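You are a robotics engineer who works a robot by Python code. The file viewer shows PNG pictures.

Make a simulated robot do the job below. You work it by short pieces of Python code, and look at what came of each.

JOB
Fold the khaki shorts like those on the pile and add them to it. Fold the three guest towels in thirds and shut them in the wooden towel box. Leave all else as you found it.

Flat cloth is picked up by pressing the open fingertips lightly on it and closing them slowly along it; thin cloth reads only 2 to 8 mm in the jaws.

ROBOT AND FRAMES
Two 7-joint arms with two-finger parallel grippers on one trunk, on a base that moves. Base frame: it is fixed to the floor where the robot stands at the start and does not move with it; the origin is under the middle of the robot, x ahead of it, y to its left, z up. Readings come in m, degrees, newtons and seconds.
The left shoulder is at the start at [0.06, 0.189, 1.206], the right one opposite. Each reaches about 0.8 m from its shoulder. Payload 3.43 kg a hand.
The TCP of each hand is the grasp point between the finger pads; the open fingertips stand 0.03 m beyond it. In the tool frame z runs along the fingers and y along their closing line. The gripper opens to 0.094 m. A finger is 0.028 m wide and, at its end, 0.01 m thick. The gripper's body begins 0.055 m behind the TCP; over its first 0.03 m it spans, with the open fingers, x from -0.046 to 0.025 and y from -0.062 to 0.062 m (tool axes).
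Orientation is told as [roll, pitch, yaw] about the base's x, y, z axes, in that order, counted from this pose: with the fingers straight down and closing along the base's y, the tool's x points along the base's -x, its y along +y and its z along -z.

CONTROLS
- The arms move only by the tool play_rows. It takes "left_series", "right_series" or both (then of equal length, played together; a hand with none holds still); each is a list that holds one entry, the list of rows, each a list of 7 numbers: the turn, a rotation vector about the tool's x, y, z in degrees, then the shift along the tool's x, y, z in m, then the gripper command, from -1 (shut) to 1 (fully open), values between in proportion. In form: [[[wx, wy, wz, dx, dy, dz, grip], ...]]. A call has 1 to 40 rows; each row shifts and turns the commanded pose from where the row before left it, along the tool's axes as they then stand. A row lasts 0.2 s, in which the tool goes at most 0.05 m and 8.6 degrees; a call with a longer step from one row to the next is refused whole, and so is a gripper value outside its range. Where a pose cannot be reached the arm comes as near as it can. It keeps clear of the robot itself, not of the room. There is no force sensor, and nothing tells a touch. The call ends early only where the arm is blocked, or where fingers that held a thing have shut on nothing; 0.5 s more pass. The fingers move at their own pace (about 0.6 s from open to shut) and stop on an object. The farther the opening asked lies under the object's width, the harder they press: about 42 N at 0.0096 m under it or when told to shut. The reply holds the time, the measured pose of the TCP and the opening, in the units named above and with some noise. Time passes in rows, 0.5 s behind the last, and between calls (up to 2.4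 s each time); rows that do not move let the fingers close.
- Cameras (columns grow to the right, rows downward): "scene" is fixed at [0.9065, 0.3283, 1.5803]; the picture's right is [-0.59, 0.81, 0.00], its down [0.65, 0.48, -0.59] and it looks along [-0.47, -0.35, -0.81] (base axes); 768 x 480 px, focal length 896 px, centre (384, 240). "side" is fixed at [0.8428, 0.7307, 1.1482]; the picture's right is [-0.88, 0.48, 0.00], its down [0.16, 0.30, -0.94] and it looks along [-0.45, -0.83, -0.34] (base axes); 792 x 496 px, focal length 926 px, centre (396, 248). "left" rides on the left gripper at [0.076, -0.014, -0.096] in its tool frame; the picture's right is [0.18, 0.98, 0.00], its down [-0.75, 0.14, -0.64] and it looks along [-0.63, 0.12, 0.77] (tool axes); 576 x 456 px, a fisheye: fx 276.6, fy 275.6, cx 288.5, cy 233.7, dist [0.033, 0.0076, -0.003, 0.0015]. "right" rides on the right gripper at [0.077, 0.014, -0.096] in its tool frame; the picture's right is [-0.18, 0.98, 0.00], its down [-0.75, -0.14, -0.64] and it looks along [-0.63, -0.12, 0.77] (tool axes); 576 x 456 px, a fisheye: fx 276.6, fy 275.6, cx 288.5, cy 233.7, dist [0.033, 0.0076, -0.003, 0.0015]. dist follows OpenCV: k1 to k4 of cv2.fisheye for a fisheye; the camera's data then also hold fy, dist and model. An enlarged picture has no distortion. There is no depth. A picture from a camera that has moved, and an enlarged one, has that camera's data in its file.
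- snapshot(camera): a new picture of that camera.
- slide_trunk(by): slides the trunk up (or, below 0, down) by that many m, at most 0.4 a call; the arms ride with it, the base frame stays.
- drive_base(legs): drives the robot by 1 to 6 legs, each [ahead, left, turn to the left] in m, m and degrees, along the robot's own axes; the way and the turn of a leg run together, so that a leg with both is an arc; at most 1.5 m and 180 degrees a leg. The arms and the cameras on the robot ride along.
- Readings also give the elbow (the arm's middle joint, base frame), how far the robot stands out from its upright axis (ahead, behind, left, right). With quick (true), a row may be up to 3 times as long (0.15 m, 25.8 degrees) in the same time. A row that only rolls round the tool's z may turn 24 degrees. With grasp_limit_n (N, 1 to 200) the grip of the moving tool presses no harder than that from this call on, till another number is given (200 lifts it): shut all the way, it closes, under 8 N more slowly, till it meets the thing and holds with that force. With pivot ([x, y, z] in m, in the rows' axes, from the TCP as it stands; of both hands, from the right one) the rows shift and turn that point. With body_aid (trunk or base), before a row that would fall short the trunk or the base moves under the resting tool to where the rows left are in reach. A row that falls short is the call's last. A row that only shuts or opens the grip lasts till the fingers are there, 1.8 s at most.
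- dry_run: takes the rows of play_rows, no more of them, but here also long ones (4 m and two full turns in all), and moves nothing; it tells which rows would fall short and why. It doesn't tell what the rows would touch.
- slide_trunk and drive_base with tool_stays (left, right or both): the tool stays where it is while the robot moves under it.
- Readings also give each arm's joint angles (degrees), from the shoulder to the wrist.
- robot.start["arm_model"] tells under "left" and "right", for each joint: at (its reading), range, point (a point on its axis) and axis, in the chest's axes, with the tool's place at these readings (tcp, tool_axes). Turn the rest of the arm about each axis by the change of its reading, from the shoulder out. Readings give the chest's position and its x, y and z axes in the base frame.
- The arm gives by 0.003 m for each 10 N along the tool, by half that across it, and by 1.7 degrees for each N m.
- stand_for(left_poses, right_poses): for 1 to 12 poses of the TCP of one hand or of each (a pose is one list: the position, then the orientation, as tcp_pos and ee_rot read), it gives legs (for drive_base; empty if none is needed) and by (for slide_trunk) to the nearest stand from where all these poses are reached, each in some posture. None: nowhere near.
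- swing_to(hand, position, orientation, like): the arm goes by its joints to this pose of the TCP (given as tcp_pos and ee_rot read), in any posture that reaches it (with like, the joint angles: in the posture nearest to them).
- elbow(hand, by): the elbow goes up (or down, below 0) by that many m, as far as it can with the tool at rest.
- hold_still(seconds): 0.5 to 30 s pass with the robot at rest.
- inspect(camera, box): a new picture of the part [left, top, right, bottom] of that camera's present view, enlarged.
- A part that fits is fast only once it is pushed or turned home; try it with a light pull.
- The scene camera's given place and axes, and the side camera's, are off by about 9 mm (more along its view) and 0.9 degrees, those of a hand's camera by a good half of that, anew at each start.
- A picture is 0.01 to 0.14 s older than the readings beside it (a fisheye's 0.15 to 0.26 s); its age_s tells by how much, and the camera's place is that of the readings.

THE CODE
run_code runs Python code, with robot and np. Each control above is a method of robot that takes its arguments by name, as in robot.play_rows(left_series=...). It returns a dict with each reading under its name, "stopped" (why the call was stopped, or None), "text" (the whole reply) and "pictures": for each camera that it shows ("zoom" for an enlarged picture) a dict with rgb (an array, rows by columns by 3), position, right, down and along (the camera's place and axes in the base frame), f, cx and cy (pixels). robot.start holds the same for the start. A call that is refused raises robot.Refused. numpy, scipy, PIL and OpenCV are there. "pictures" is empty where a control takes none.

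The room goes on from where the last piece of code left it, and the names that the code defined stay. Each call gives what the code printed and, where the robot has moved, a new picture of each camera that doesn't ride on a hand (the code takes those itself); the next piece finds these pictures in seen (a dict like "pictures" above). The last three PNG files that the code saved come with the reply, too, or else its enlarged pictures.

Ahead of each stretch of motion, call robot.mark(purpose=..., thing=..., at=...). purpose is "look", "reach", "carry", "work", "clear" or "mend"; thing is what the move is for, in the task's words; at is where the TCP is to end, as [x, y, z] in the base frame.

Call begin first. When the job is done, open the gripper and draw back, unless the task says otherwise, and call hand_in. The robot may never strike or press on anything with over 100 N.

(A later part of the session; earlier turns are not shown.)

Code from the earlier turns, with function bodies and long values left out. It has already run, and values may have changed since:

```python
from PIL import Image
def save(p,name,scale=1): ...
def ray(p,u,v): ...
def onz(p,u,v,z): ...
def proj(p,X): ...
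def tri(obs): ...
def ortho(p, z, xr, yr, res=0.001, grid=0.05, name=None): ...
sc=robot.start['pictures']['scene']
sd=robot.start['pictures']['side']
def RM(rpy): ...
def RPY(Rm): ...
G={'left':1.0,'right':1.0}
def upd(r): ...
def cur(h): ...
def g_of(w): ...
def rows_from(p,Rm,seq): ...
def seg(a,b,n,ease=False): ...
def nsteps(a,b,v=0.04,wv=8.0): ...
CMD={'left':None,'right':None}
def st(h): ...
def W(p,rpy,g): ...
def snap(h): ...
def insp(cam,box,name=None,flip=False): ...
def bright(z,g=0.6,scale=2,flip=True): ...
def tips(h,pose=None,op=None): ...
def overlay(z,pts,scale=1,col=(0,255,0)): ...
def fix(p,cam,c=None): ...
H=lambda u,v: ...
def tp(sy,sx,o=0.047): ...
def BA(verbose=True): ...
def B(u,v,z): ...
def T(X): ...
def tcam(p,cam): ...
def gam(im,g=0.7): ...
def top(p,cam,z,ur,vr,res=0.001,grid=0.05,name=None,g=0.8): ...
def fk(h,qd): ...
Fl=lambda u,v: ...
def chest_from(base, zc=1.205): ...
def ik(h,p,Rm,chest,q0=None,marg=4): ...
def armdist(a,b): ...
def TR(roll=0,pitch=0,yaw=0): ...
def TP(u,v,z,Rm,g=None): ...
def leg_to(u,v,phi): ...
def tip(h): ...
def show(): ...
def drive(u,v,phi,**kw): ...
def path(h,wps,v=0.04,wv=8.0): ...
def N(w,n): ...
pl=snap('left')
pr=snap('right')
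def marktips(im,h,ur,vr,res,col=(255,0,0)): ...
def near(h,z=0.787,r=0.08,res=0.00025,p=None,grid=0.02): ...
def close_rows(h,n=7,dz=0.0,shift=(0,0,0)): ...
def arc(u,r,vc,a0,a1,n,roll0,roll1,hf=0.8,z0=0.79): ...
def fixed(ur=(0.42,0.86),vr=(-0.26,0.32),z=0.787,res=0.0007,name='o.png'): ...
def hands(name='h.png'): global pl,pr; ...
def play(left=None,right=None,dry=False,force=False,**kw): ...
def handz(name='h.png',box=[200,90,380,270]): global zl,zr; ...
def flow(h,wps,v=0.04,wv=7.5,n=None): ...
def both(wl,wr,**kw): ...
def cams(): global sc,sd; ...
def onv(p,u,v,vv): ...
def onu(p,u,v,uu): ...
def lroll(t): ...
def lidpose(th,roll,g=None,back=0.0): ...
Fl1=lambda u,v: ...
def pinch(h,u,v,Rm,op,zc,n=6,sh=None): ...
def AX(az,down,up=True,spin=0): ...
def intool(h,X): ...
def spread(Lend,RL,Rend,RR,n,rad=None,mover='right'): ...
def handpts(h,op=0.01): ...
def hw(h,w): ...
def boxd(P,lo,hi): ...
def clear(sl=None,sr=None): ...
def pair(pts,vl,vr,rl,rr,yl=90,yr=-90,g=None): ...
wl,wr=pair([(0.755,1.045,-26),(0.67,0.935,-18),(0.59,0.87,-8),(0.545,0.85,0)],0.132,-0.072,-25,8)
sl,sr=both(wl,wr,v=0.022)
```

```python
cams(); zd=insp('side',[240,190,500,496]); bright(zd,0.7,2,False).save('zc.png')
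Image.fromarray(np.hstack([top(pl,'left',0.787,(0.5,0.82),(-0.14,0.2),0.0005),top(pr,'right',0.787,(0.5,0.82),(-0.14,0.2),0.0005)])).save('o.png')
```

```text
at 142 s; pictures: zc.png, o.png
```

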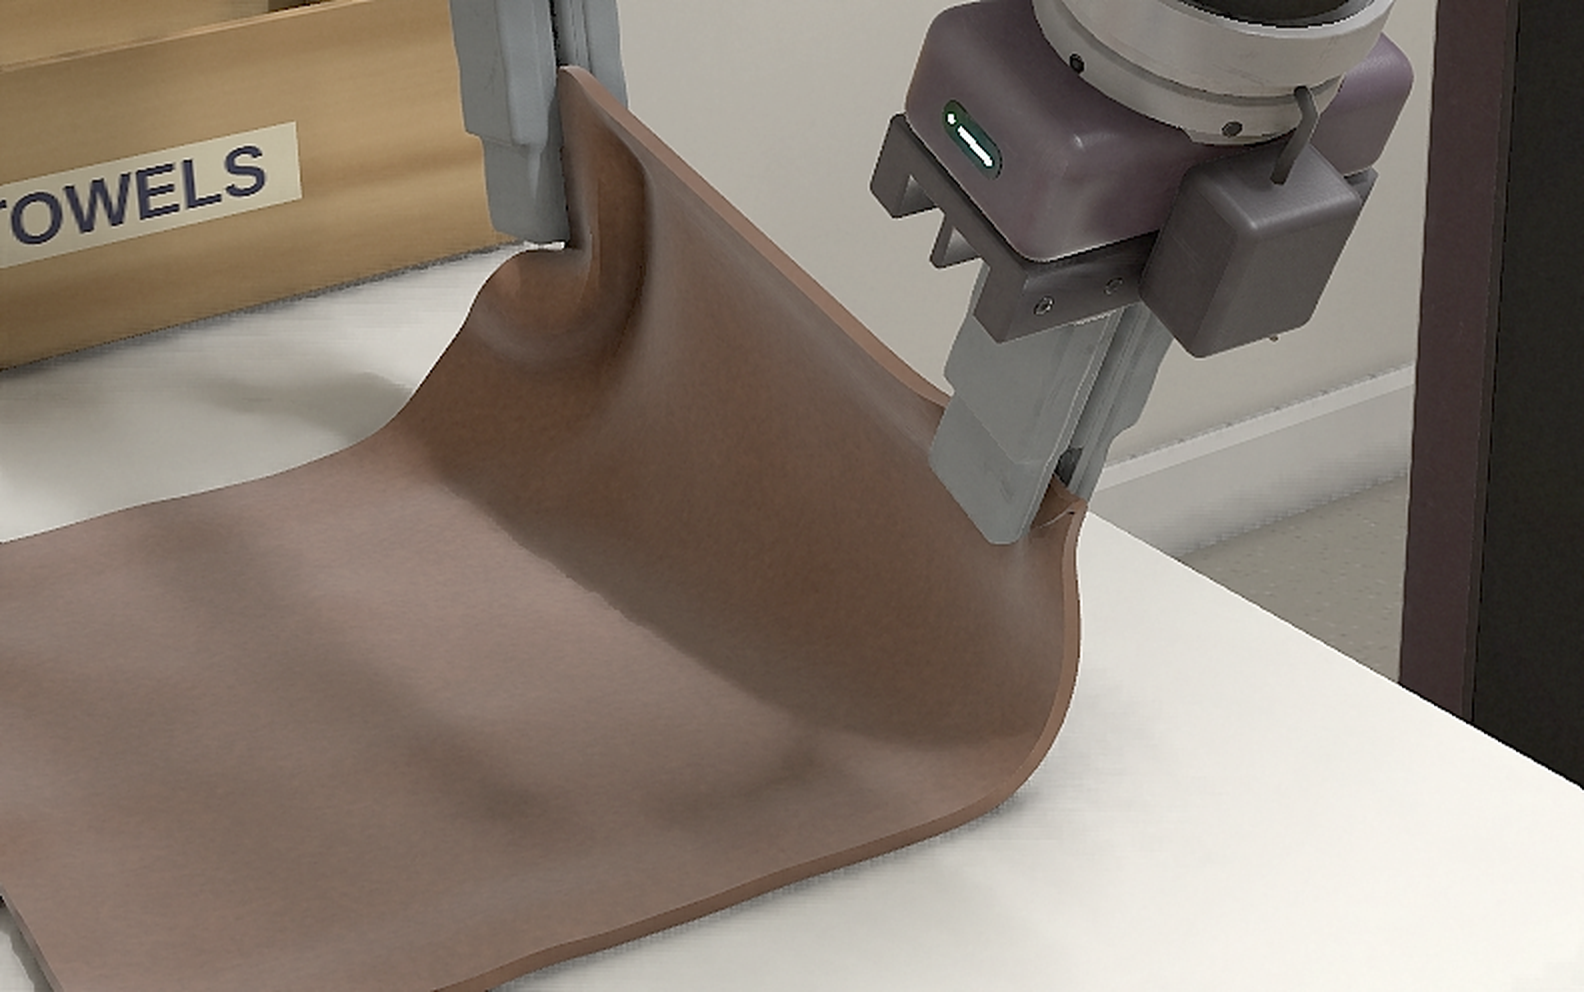

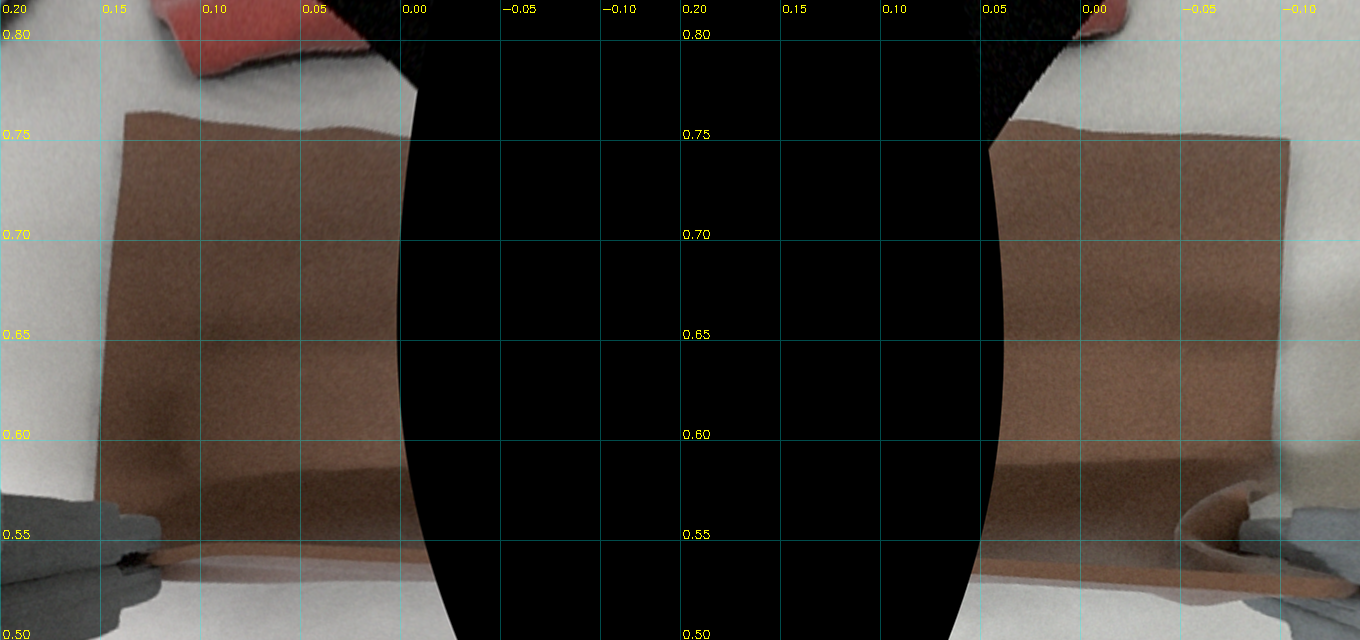

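```python
wl=[TP(0.59,0.130,0.842,TR(-22,8,90)),TP(0.627,0.128,0.803,TR(-20,18,90))]
wr=[TP(0.583,-0.075,0.838,TR(6,8,-90)),TP(0.615,-0.078,0.802,TR(4,18,-90))]
sl,sr=both(wl,wr,v=0.018,wv=5)
print(len(sl),clear(sl,sr))
robot.mark(purpose='work',thing='brown guest towel',at=sr[-1][0].tolist())
r=play(sl,sr); show(); fixed(z=0.79); hands()
```

```text
6 {'hands': (0.026, 5), 'Lz': (0.012, 5), 'Rz': (0.015, 5)}
Traceback (most recent call last):
  File "code72", line 7, in <module>
    r=play(sl,sr); show(); fixed(z=0.79); hands()
  File "code24", line 7, in play
    if 'fall short' in t: raise RuntimeError(t)
                          ^^^^^^^^^^^^^^^^^^^^^
RuntimeError: right hand would fall short: row 1, 2, 3, 4, 5, 6 (row 1: joint 7 at its end (1 is at the shoulder); short by 0.011 m and 2.0 degrees; another posture of the arm reaches the last pose; with body_aid the robot looks for a place from which the rows are in reach)
at 142 s; pictures: scene, side
```

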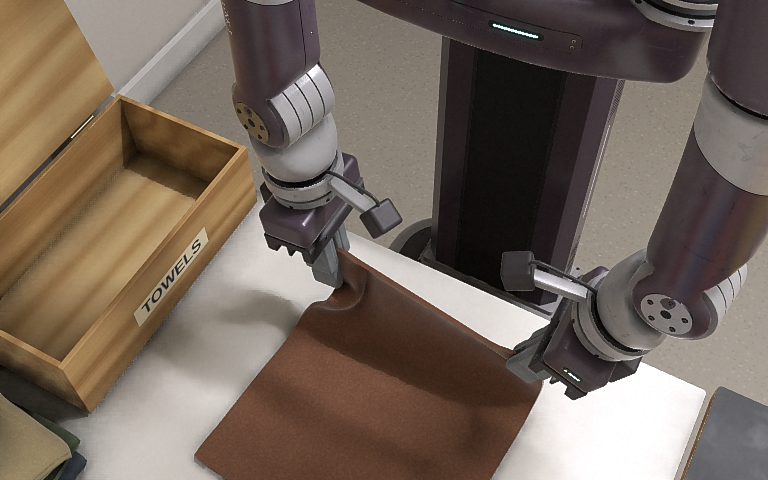

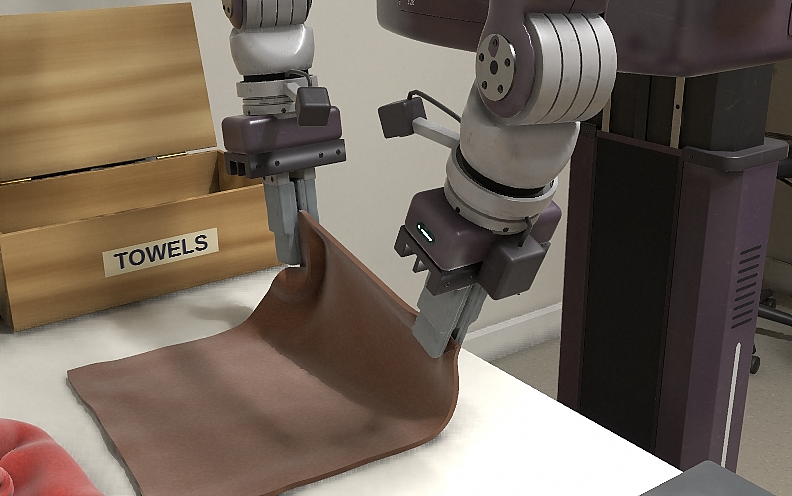

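```python
wl=[TP(0.565,0.131,0.85,TR(-31,2,90)),TP(0.595,0.130,0.838,TR(-32,9,90)),TP(0.627,0.128,0.806,TR(-32,16,90))]
wr=[TP(0.562,-0.074,0.848,TR(-1,1,-90)),TP(0.588,-0.076,0.835,TR(-4,7,-90)),TP(0.615,-0.078,0.802,TR(-7,14,-90))]
sl,sr=both(wl,wr,v=0.018,wv=5)
print(len(sl),clear(sl,sr))
r=play(sl,sr); show(); fixed(z=0.79); hands()
```

```text
7 {'hands': (0.032, 6), 'Lz': (0.013, 6), 'Rz': (0.015, 6)}
Traceback (most recent call last):
  File "code73", line 6, in <module>
    r=play(sl,sr); show(); fixed(z=0.79); hands()
  File "code24", line 7, in play
    if 'fall short' in t: raise RuntimeError(t)
                          ^^^^^^^^^^^^^^^^^^^^^
RuntimeError: right hand would fall short: row 2, 3, 4, 5, 6, 7 (row 2: joint 7 at its end (1 is at the shoulder); short by 0.009 m and 4.0 degrees; another posture of the arm reaches the last pose; with body_aid the robot looks for a place from which the rows are in reach)
at 142 s; pictures: scene, side
```

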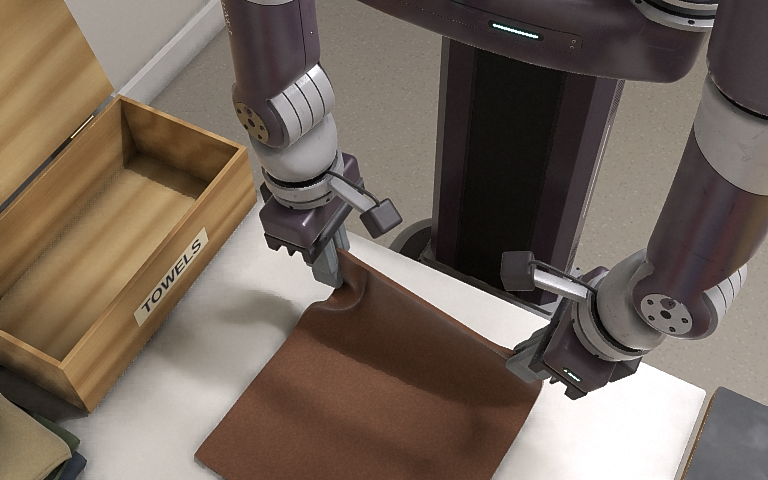

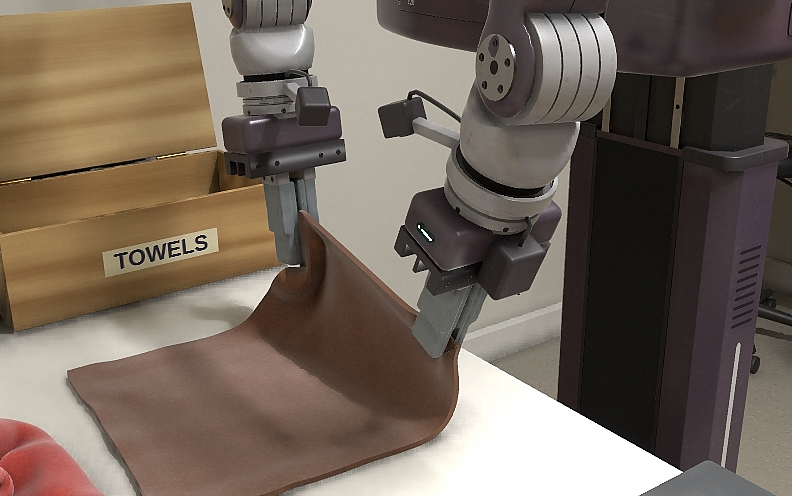

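```python
for rl,pt in (((-4,-7,-9),(0,3,8)),((-5,-9,-12),(0,5,12)),((-2,-3,-4),(0,0,0)),((0,0,0),(-3,-5,-5))):
    wr=[TP(0.555,-0.074,0.848,TR(rl[0],pt[0],-90)),TP(0.588,-0.076,0.835,TR(rl[1],pt[1],-90)),TP(0.615,-0.078,0.802,TR(rl[2],pt[2],-90))]
    sl,sr=both(wl,wr,v=0.018,wv=5)
    print(rl,pt,len(sl),clear(sl,sr),play(sl,sr,dry=True)[:150])
```

```text
(-4, -7, -9) (0, 3, 8) 7 {'hands': (0.03, 5), 'Lz': (0.013, 6), 'Rz': (0.015, 6)} every row is in reach
(-5, -9, -12) (0, 5, 12) 8 {'hands': (0.028, 5), 'Lz': (0.013, 7), 'Rz': (0.014, 7)} every row is in reach
(-2, -3, -4) (0, 0, 0) 7 {'hands': (0.041, 6), 'Lz': (0.013, 6), 'Rz': (0.018, 6)} right hand would fall short: row 2, 3, 4, 5, 6 (row 2: joint 7 at its end (1 is at the shoulder); short by 0.005 m and 2.0 degrees; another posture of
(0, 0, 0) (-3, -5, -5) 7 {'Lz': (0.013, 6), 'Rz': (0.018, 6)} every row is in reach
at 142 s; pictures: scene, side
```

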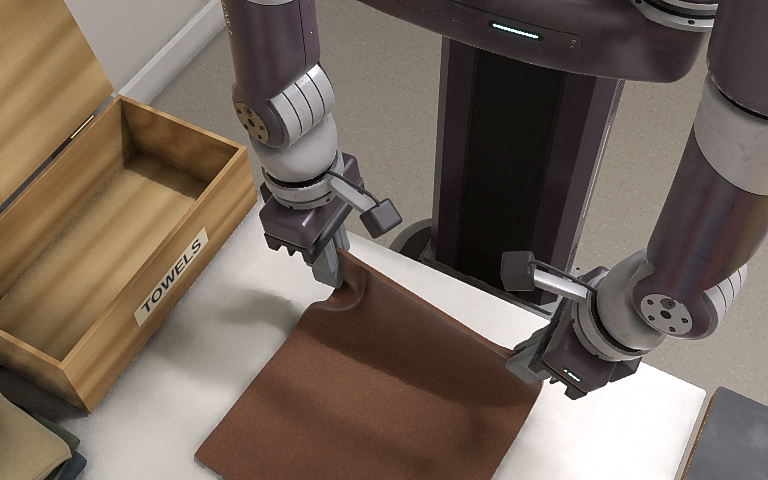

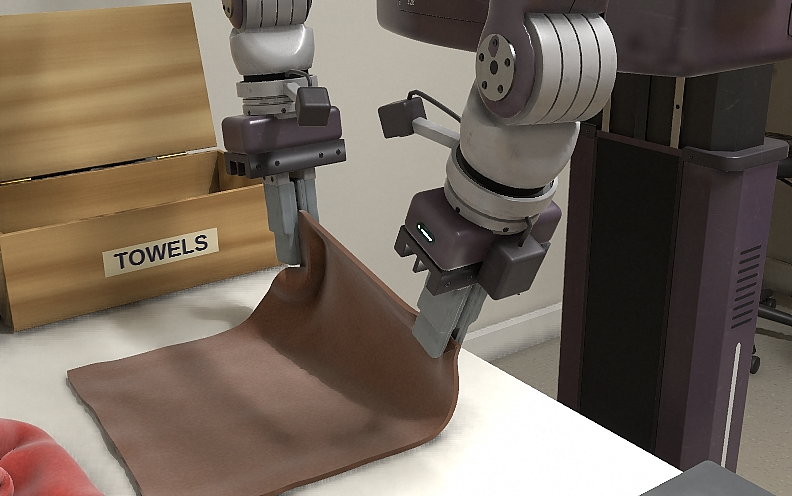

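```python
rl,pt=(-4,-7,-9),(0,3,8)
wr=[TP(0.555,-0.074,0.848,TR(rl[0],pt[0],-90)),TP(0.588,-0.076,0.835,TR(rl[1],pt[1],-90)),TP(0.615,-0.078,0.802,TR(rl[2],pt[2],-90))]
sl,sr=both(wl,wr,v=0.018,wv=5)
r=play(sl,sr); show(); fixed(z=0.79); hands()
```

```text
t 145.2 stopped None base uv [ 0.211 -0.05 ] 0.5 chest z 1.2139
left tip [0.6282 0.1289 0.8053] rpy [16.  32.  90.3] open 0.0051 q [14.8, 65.7, 27.1, 65.3, 32.3, 52.3, 43.7]
right tip [ 0.6175 -0.0786  0.8015] rpy [ -7.8  -9.  -90.1] open 0.007 q [-27.7, 79.0, -14.7, 99.0, -8.9, 27.9, 126.9]
at 145 s; pictures: scene, side, o.png, h.png
```

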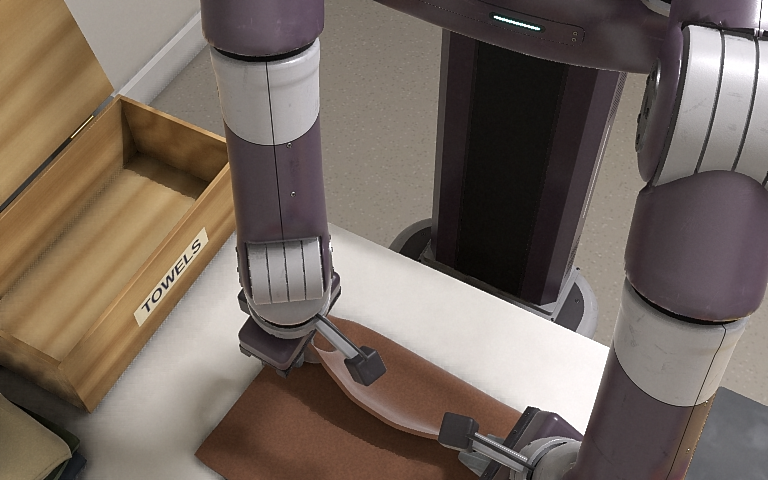

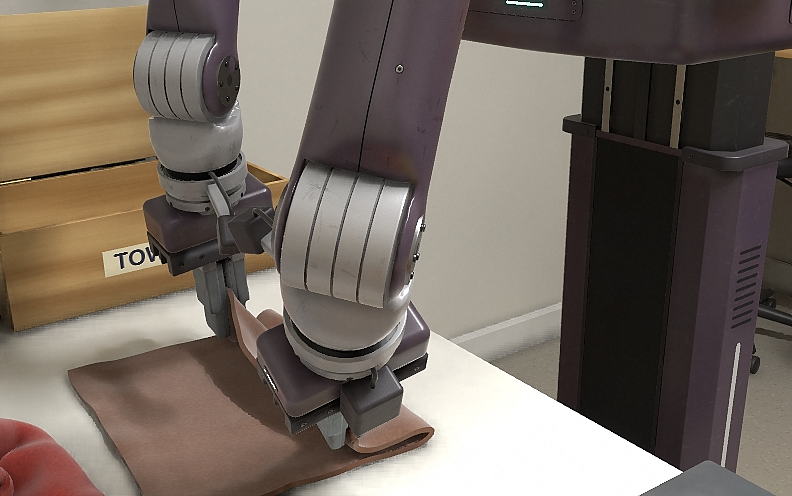

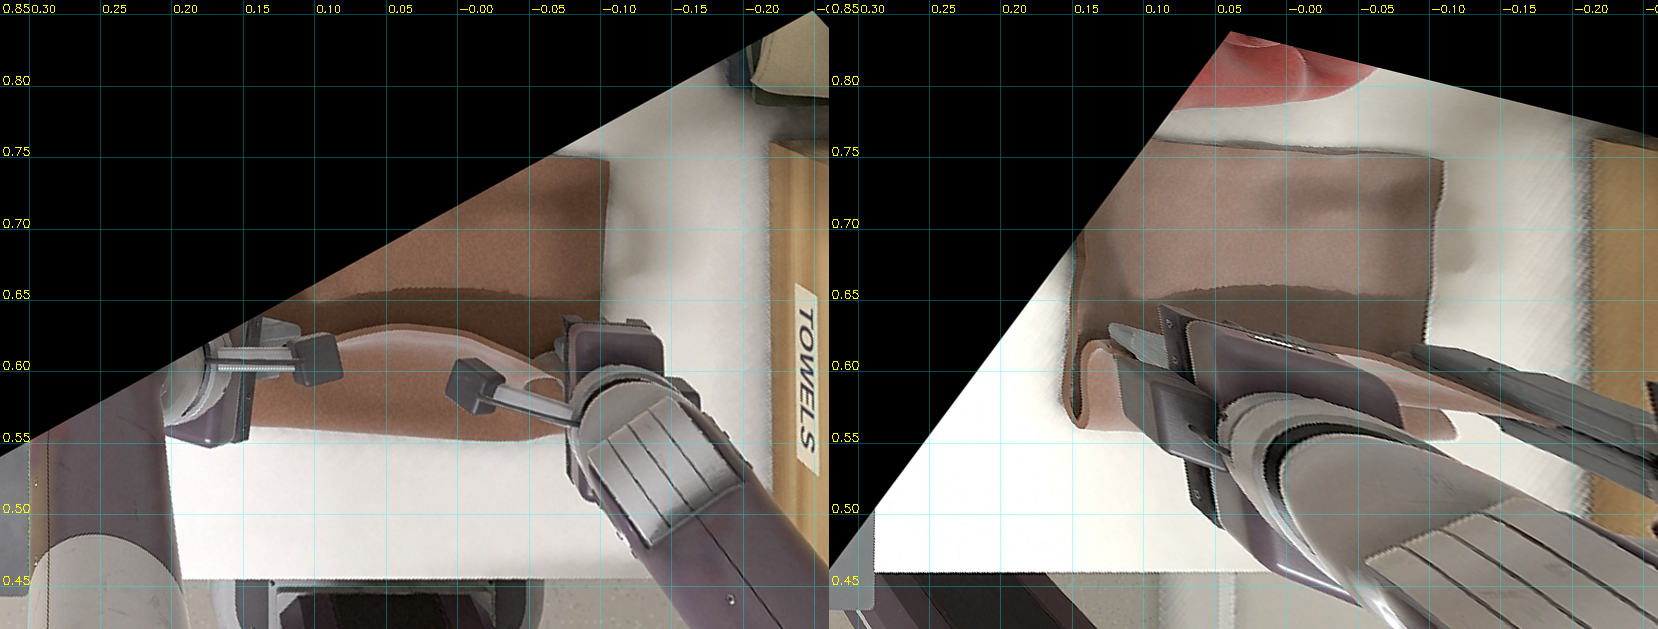

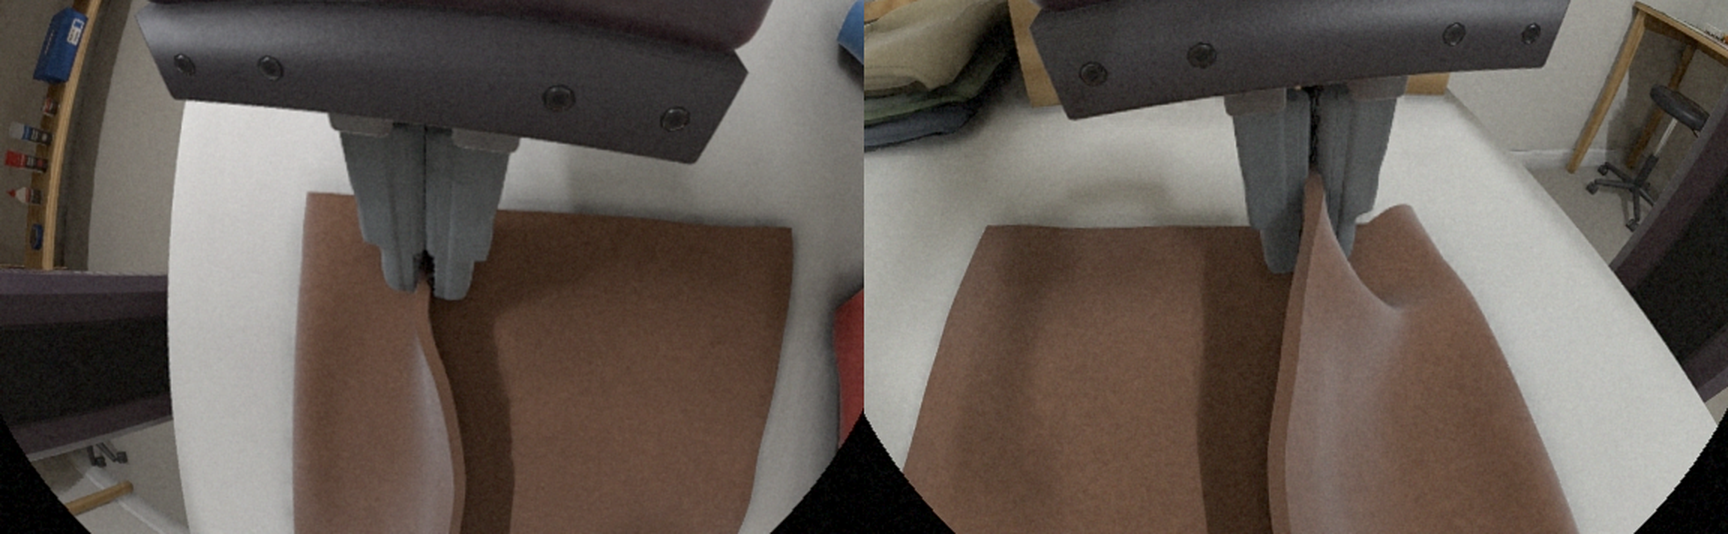

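```python
g=g_of(0.042)
sl=path('left',[N(TP(0.646,0.129,0.809,TR(-28,10,90),g),3)]); sr=path('right',[N(TP(0.635,-0.079,0.806,TR(-6,6,-90),g),3)])
def cont(h,s,wps,**kw):
    "flow that starts from the end of s"
    keep=CMD[h],G[h]; CMD[h]=(s[-1][0],s[-1][1]); G[h]=s[-1][2]
    try: return flow(h,wps,**kw)
    finally: CMD[h],G[h]=keep
wl=[TP(0.665,0.128,0.835,TR(-22,6,90)),TP(0.72,0.123,0.835,TR(-13,0,88)),TP(0.747,0.120,0.812,TR(-11,0,87))]
wr=[TP(0.655,-0.081,0.84,TR(0,3,-90)),TP(0.71,-0.085,0.838,TR(8,0,-92)),TP(0.737,-0.086,0.812,TR(10,0,-93))]
sl+=cont('left',sl,wl,v=0.025,n=8); sr+=cont('right',sr,wr,v=0.025,n=8)
print(len(sl),len(sr),clear(sl,sr))
robot.mark(purpose='reach',thing='brown guest towel',at=sr[-1][0].tolist())
r=play(sl,sr); show(); fixed(z=0.79)
Image.fromarray(np.hstack([near('left',0.787,0.1,0.0003),near('right',0.787,0.1,0.0003)])).save('n.png')
```

```text
11 11 {'hands': (0.022, 10), 'Lz': (0.013, 0), 'Rz': (0.016, 0)}
t 148.0 stopped None base uv [ 0.211 -0.05 ] 0.5 chest z 1.2139
left tip [0.7475 0.121  0.8117] rpy [-0.7 11.1 87. ] open 0.0421 q [3.4, 64.8, 21.8, 62.0, 20.4, 33.5, 66.2]
right tip [ 0.7386 -0.0866  0.8112] rpy [ -0.5   9.7 -92.9] open 0.0421 q [-13.7, 83.1, -16.4, 84.4, 20.6, 27.9, 88.6]
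at 148 s; pictures: scene, side, o.png, n.png
```

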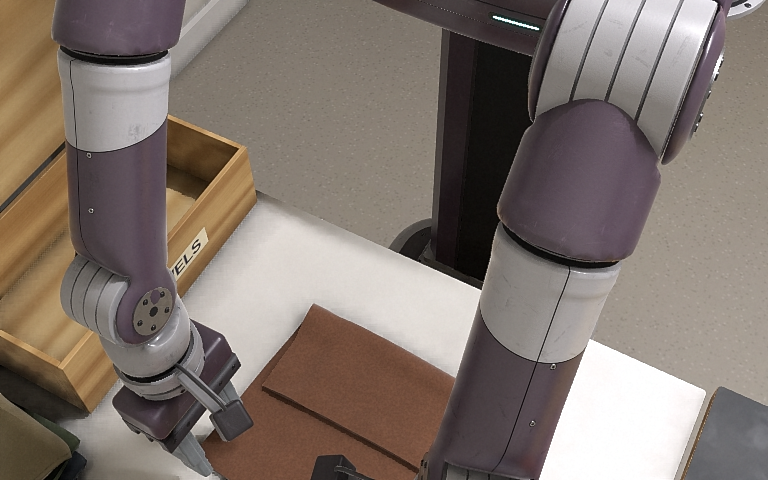

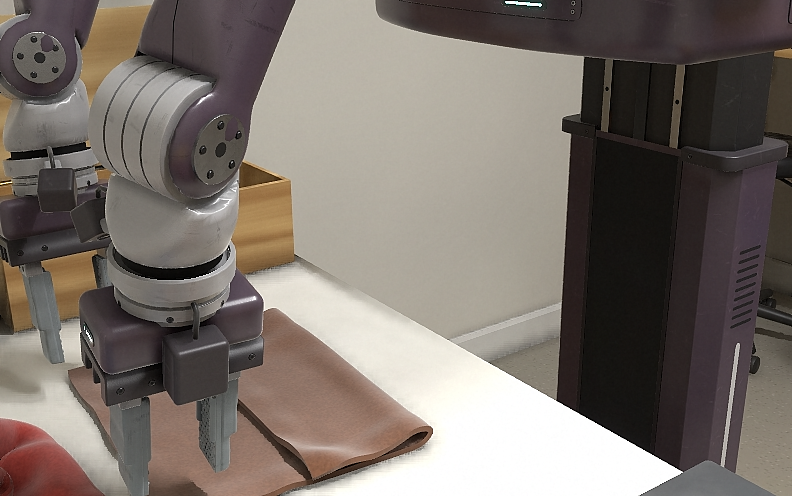

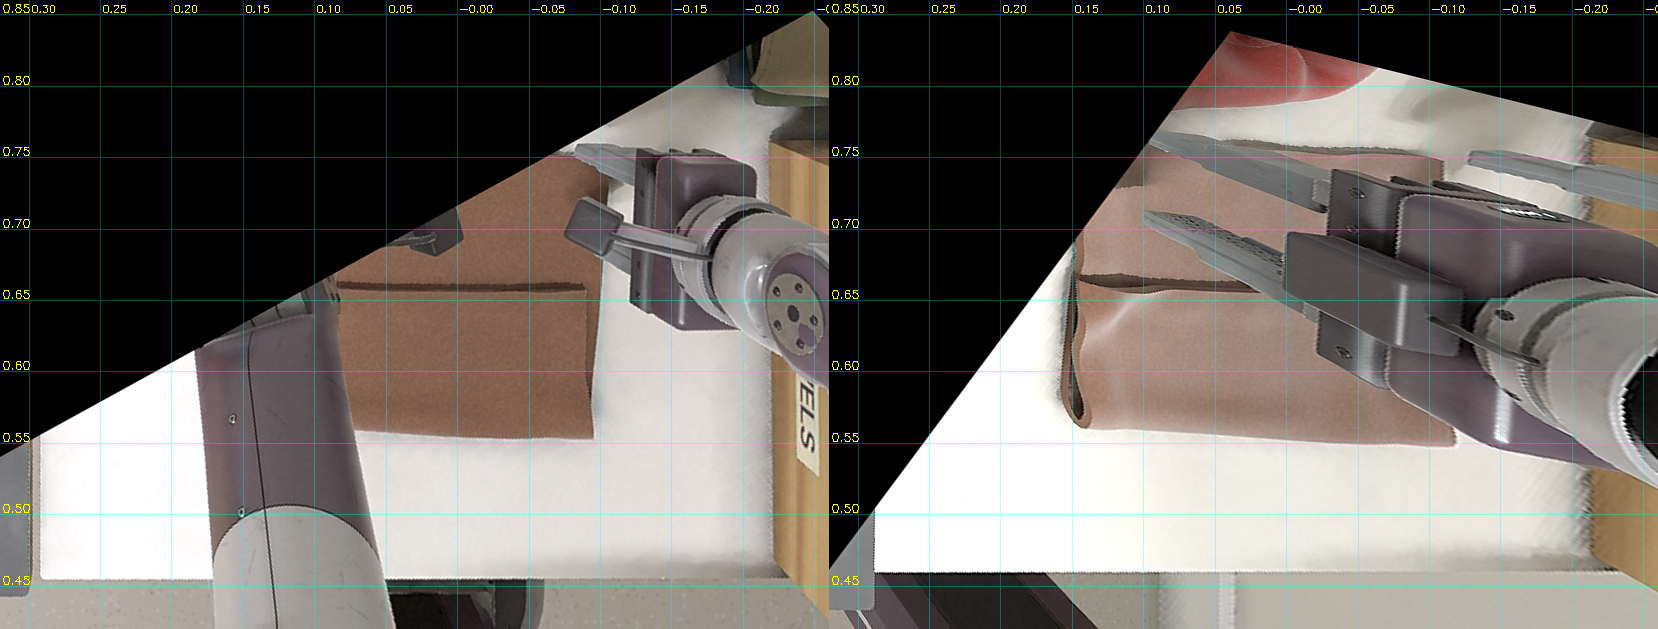

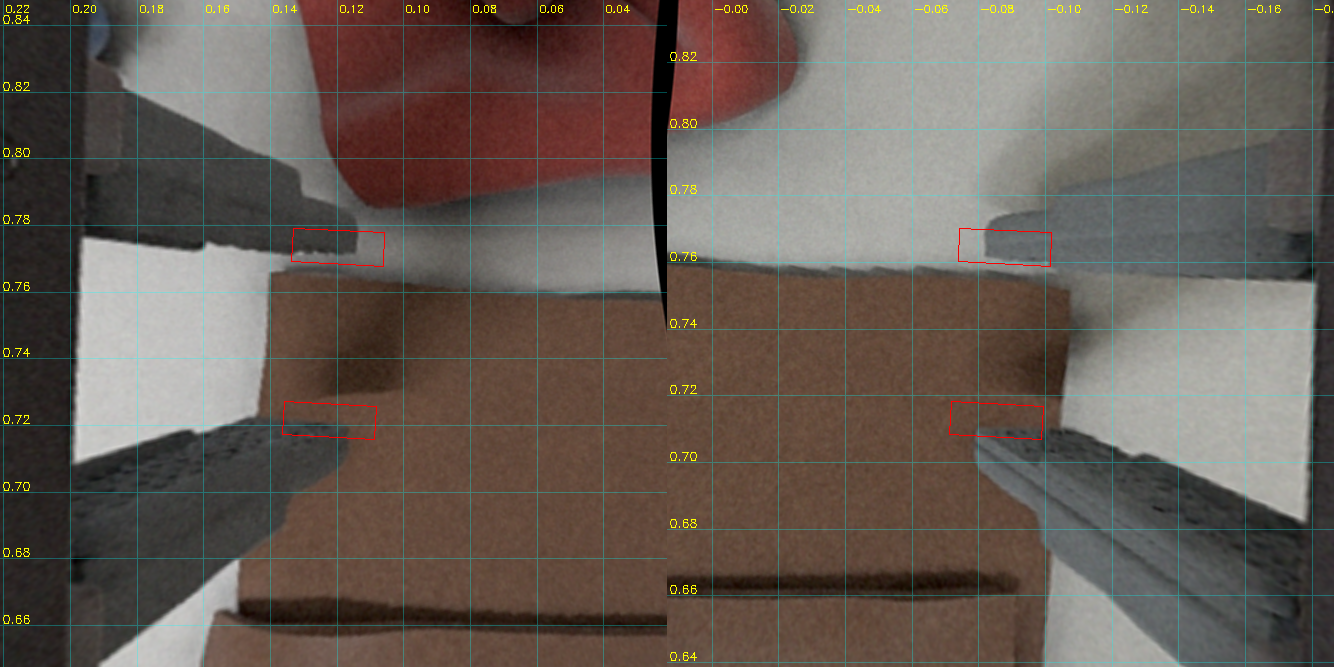

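```python
RL,RR=TR(-11,0,87),TR(10,0,-93)
sl=path('left',[N(TP(0.750,0.121,0.797,RL),1),N(TP(0.750,0.121,0.7845,RL),2)]); sr=path('right',[N(TP(0.737,-0.086,0.797,RR),1),N(TP(0.737,-0.086,0.7855,RR),2)])
r=play(sl,sr); show()
robot.mark(purpose='work',thing='brown guest towel',at=sr[-1][0].tolist())
r=play(close_rows('left',6,0.0,(-0.018,0.001,0))[:-1],close_rows('right',6,0.0,(-0.018,0.001,0))[:-1]); show(); handz()
```

```text
t 149.1 stopped None base uv [ 0.211 -0.05 ] 0.5 chest z 1.2142
left tip [0.7518 0.1222 0.7872] rpy [-0.7 11.  87. ] open 0.0421 q [3.5, 70.5, 20.3, 57.4, 20.0, 33.9, 66.6]
right tip [ 0.7396 -0.0864  0.7863] rpy [ -0.5   9.7 -92.9] open 0.0421 q [-13.7, 87.2, -15.7, 79.9, 20.7, 27.7, 88.5]
!! left off by [0.0034 0.0012 0.0026]
t 150.7 stopped None base uv [ 0.211 -0.05 ] 0.5 chest z 1.2139
left tip [0.7356 0.1229 0.787 ] rpy [-0.7 10.7 87. ] open 0.0041 q [3.6, 67.0, 23.3, 61.4, 21.4, 30.5, 64.6]
right tip [ 0.7227 -0.0857  0.7865] rpy [ -0.6   9.8 -92.9] open 0.0043 q [-14.3, 84.6, -14.4, 85.1, 23.9, 24.1, 85.5]
at 151 s; pictures: scene, side, h.png
```

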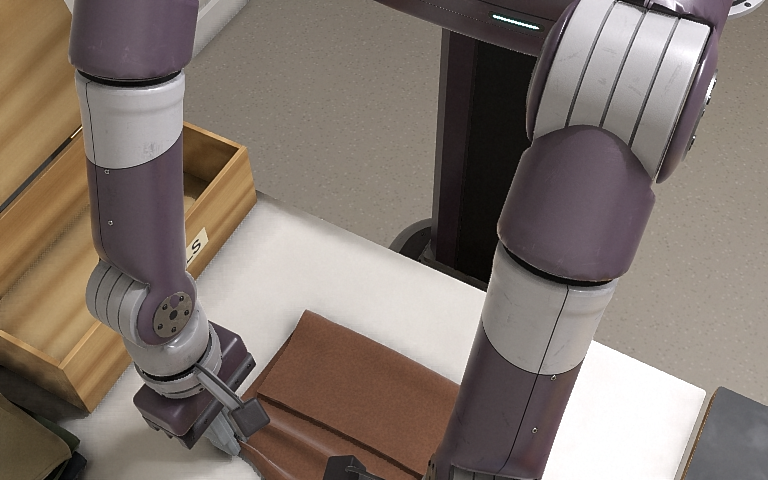

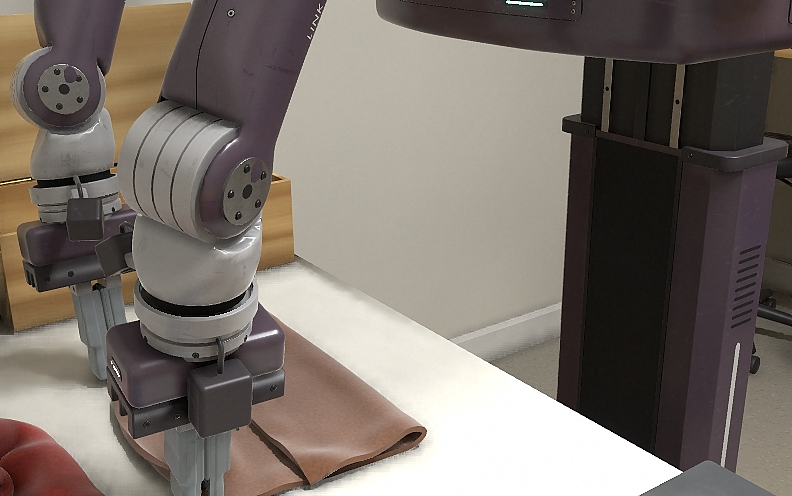

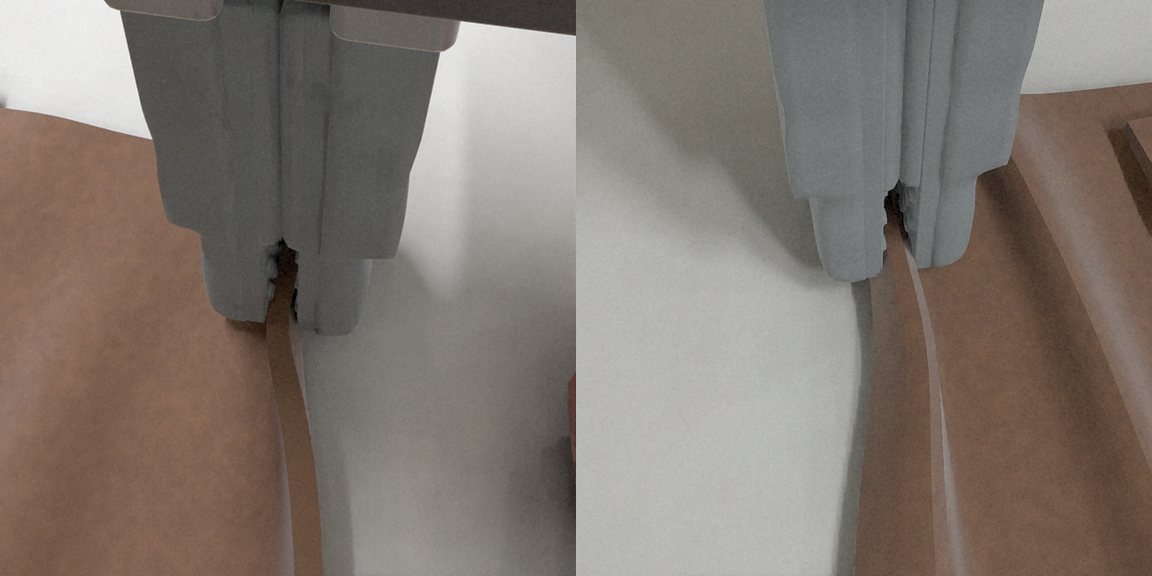

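```python
def fold2(uL,uR,vL,vR,eL,eR,dv=0.005,zt=0.806,rollL=-13,rollR=12):
    out=[]
    for u0,v0,e,rl,yw in((uL,vL,eL,rollL,88),(uR,vR,eR,rollR,-92)):
        c=(u0+e)/2; r=(u0-e)/2
        out.append([TP(u0-0.004,v0,0.803,TR(rl,0,yw)),TP(c+0.5*r,v0+dv*.3,0.79+0.72*r,TR(rl,-8,yw)),TP(c-0.2*r,v0+dv*.6,0.795+0.72*r,TR(rl,-20,yw)),TP(e,v0+dv,zt,TR(rl,-36,yw))])
    return out
wl,wr=fold2(0.734,0.721,0.122,-0.086,0.614,0.614)
sl,sr=both(wl,wr,v=0.02,wv=6)
print(len(sl),clear(sl,sr))
robot.mark(purpose='work',thing='brown guest towel',at=sr[-1][0].tolist())
r=play(sl,sr); show(); fixed(z=0.793); hands()
```

```text
9 {'hands': (0.023, 8), 'Lz': (0.014, 8), 'Rz': (0.014, 0)}
Traceback (most recent call last):
  File "code78", line 12, in <module>
    r=play(sl,sr); show(); fixed(z=0.793); hands()
  File "code24", line 7, in play
    if 'fall short' in t: raise RuntimeError(t)
                          ^^^^^^^^^^^^^^^^^^^^^
RuntimeError: right hand would fall short: row 7, 8, 9 (row 7: joint 3, 5 at its end (1 is at the shoulder); short by 0.013 m and 4.0 degrees; another posture of the arm reaches the last pose; with body_aid the robot looks for a place from which the rows are in reach)
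at 151 s; pictures: scene, side
```

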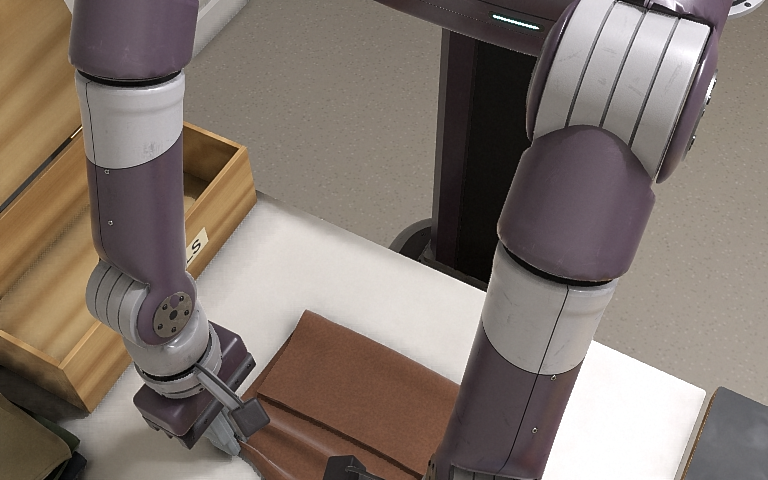

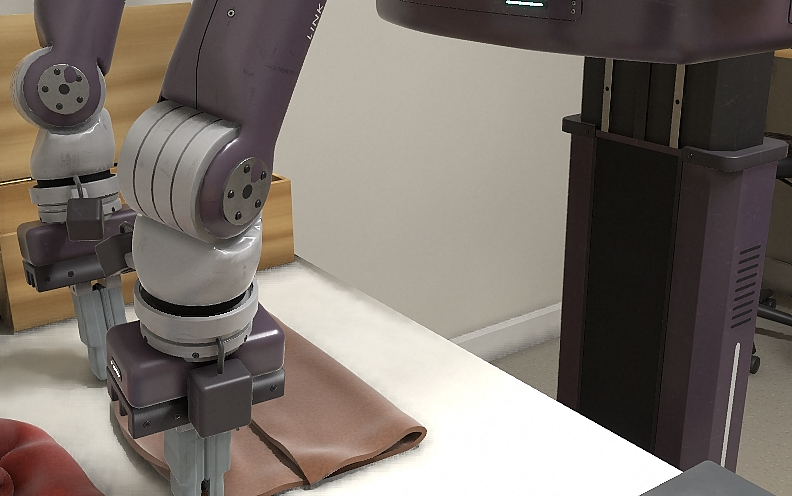

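```python
def fold2(u0,v0,e,rolls,pitches,yw,dv=0.005,zt=0.806):
    c=(u0+e)/2; r=(u0-e)/2
    P=[(u0-0.004,v0,0.803),(c+0.5*r,v0+dv*.3,0.79+0.72*r),(c-0.2*r,v0+dv*.6,0.795+0.72*r),(e,v0+dv,zt)]
    return [TP(*p,TR(a,b,yw)) for p,a,b in zip(P,rolls,pitches)]
for (rlL,pL,rlR,pR) in (((-13,-18,-22,-24),(0,-8,-18,-30),(8,3,5,9),(0,-8,-18,-30)),((-13,-14,-15,-15),(0,-8,-18,-30),(12,16,20,22),(0,-6,-14,-24)),((-13,-14,-15,-15),(0,-8,-18,-30),(11,12,13,14),(0,-4,-9,-15))):
    sl,sr=both(fold2(0.734,0.122,0.614,rlL,pL,88),fold2(0.721,-0.086,0.614,rlR,pR,-92),v=0.02,wv=6)
    print(len(sl),clear(sl,sr),play(sl,sr,dry=True)[:130])
```

```text
9 {'hands': (0.026, 0), 'Lz': (0.013, 8), 'Rz': (0.015, 0)} right hand would fall short: row 7, 8, 9 (row 7: joint 3, 7 at its end (1 is at the shoulder); short by 0.011 m and 3.0 degrees; a
9 {'hands': (0.032, 0), 'Lz': (0.015, 8), 'Rz': (0.014, 8)} every row is in reach
9 {'hands': (0.03, 0), 'Lz': (0.015, 8), 'Rz': (0.014, 0)} every row is in reach
at 151 s; pictures: scene, side
```

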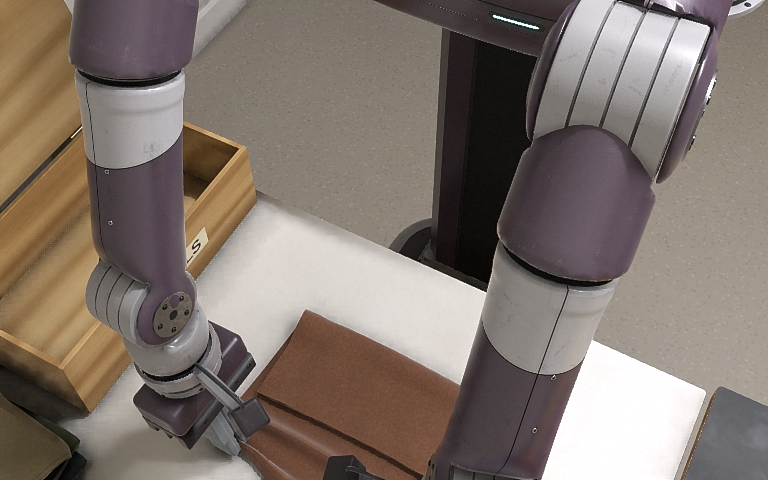

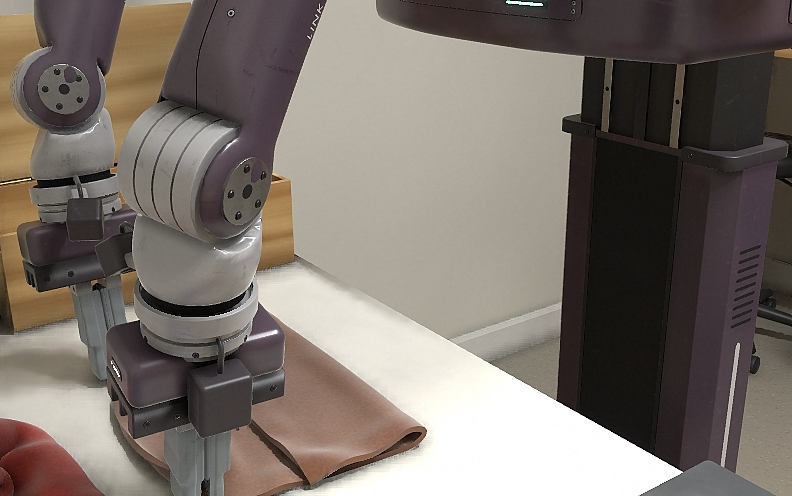

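```python
sl,sr=both(fold2(0.734,0.122,0.612,(-13,-14,-15,-15),(0,-8,-18,-28),88),fold2(0.721,-0.086,0.610,(12,15,17,18),(0,-5,-12,-20),-92),v=0.02,wv=6)
r=play(sl,sr); show(); fixed(z=0.793); hands()
zd=insp('side',[240,290,500,496]); bright(zd,0.7,1,False).save('zc.png')
```

```text
t 153.0 stopped None base uv [ 0.211 -0.05 ] 0.5 chest z 1.2045
left tip [0.6134 0.128  0.8054] rpy [-28.3  14.   88.5] open 0.0038 q [10.7, 14.6, 94.6, 66.1, 138.3, 27.7, -56.4]
right tip [ 0.6124 -0.0814  0.8049] rpy [ 19.3  18.8 -91.9] open 0.0041 q [-19.1, 61.6, 13.9, 117.6, 165.0, 39.2, -51.7]
at 153 s; pictures: scene, side, o.png, h.png, zc.png
```

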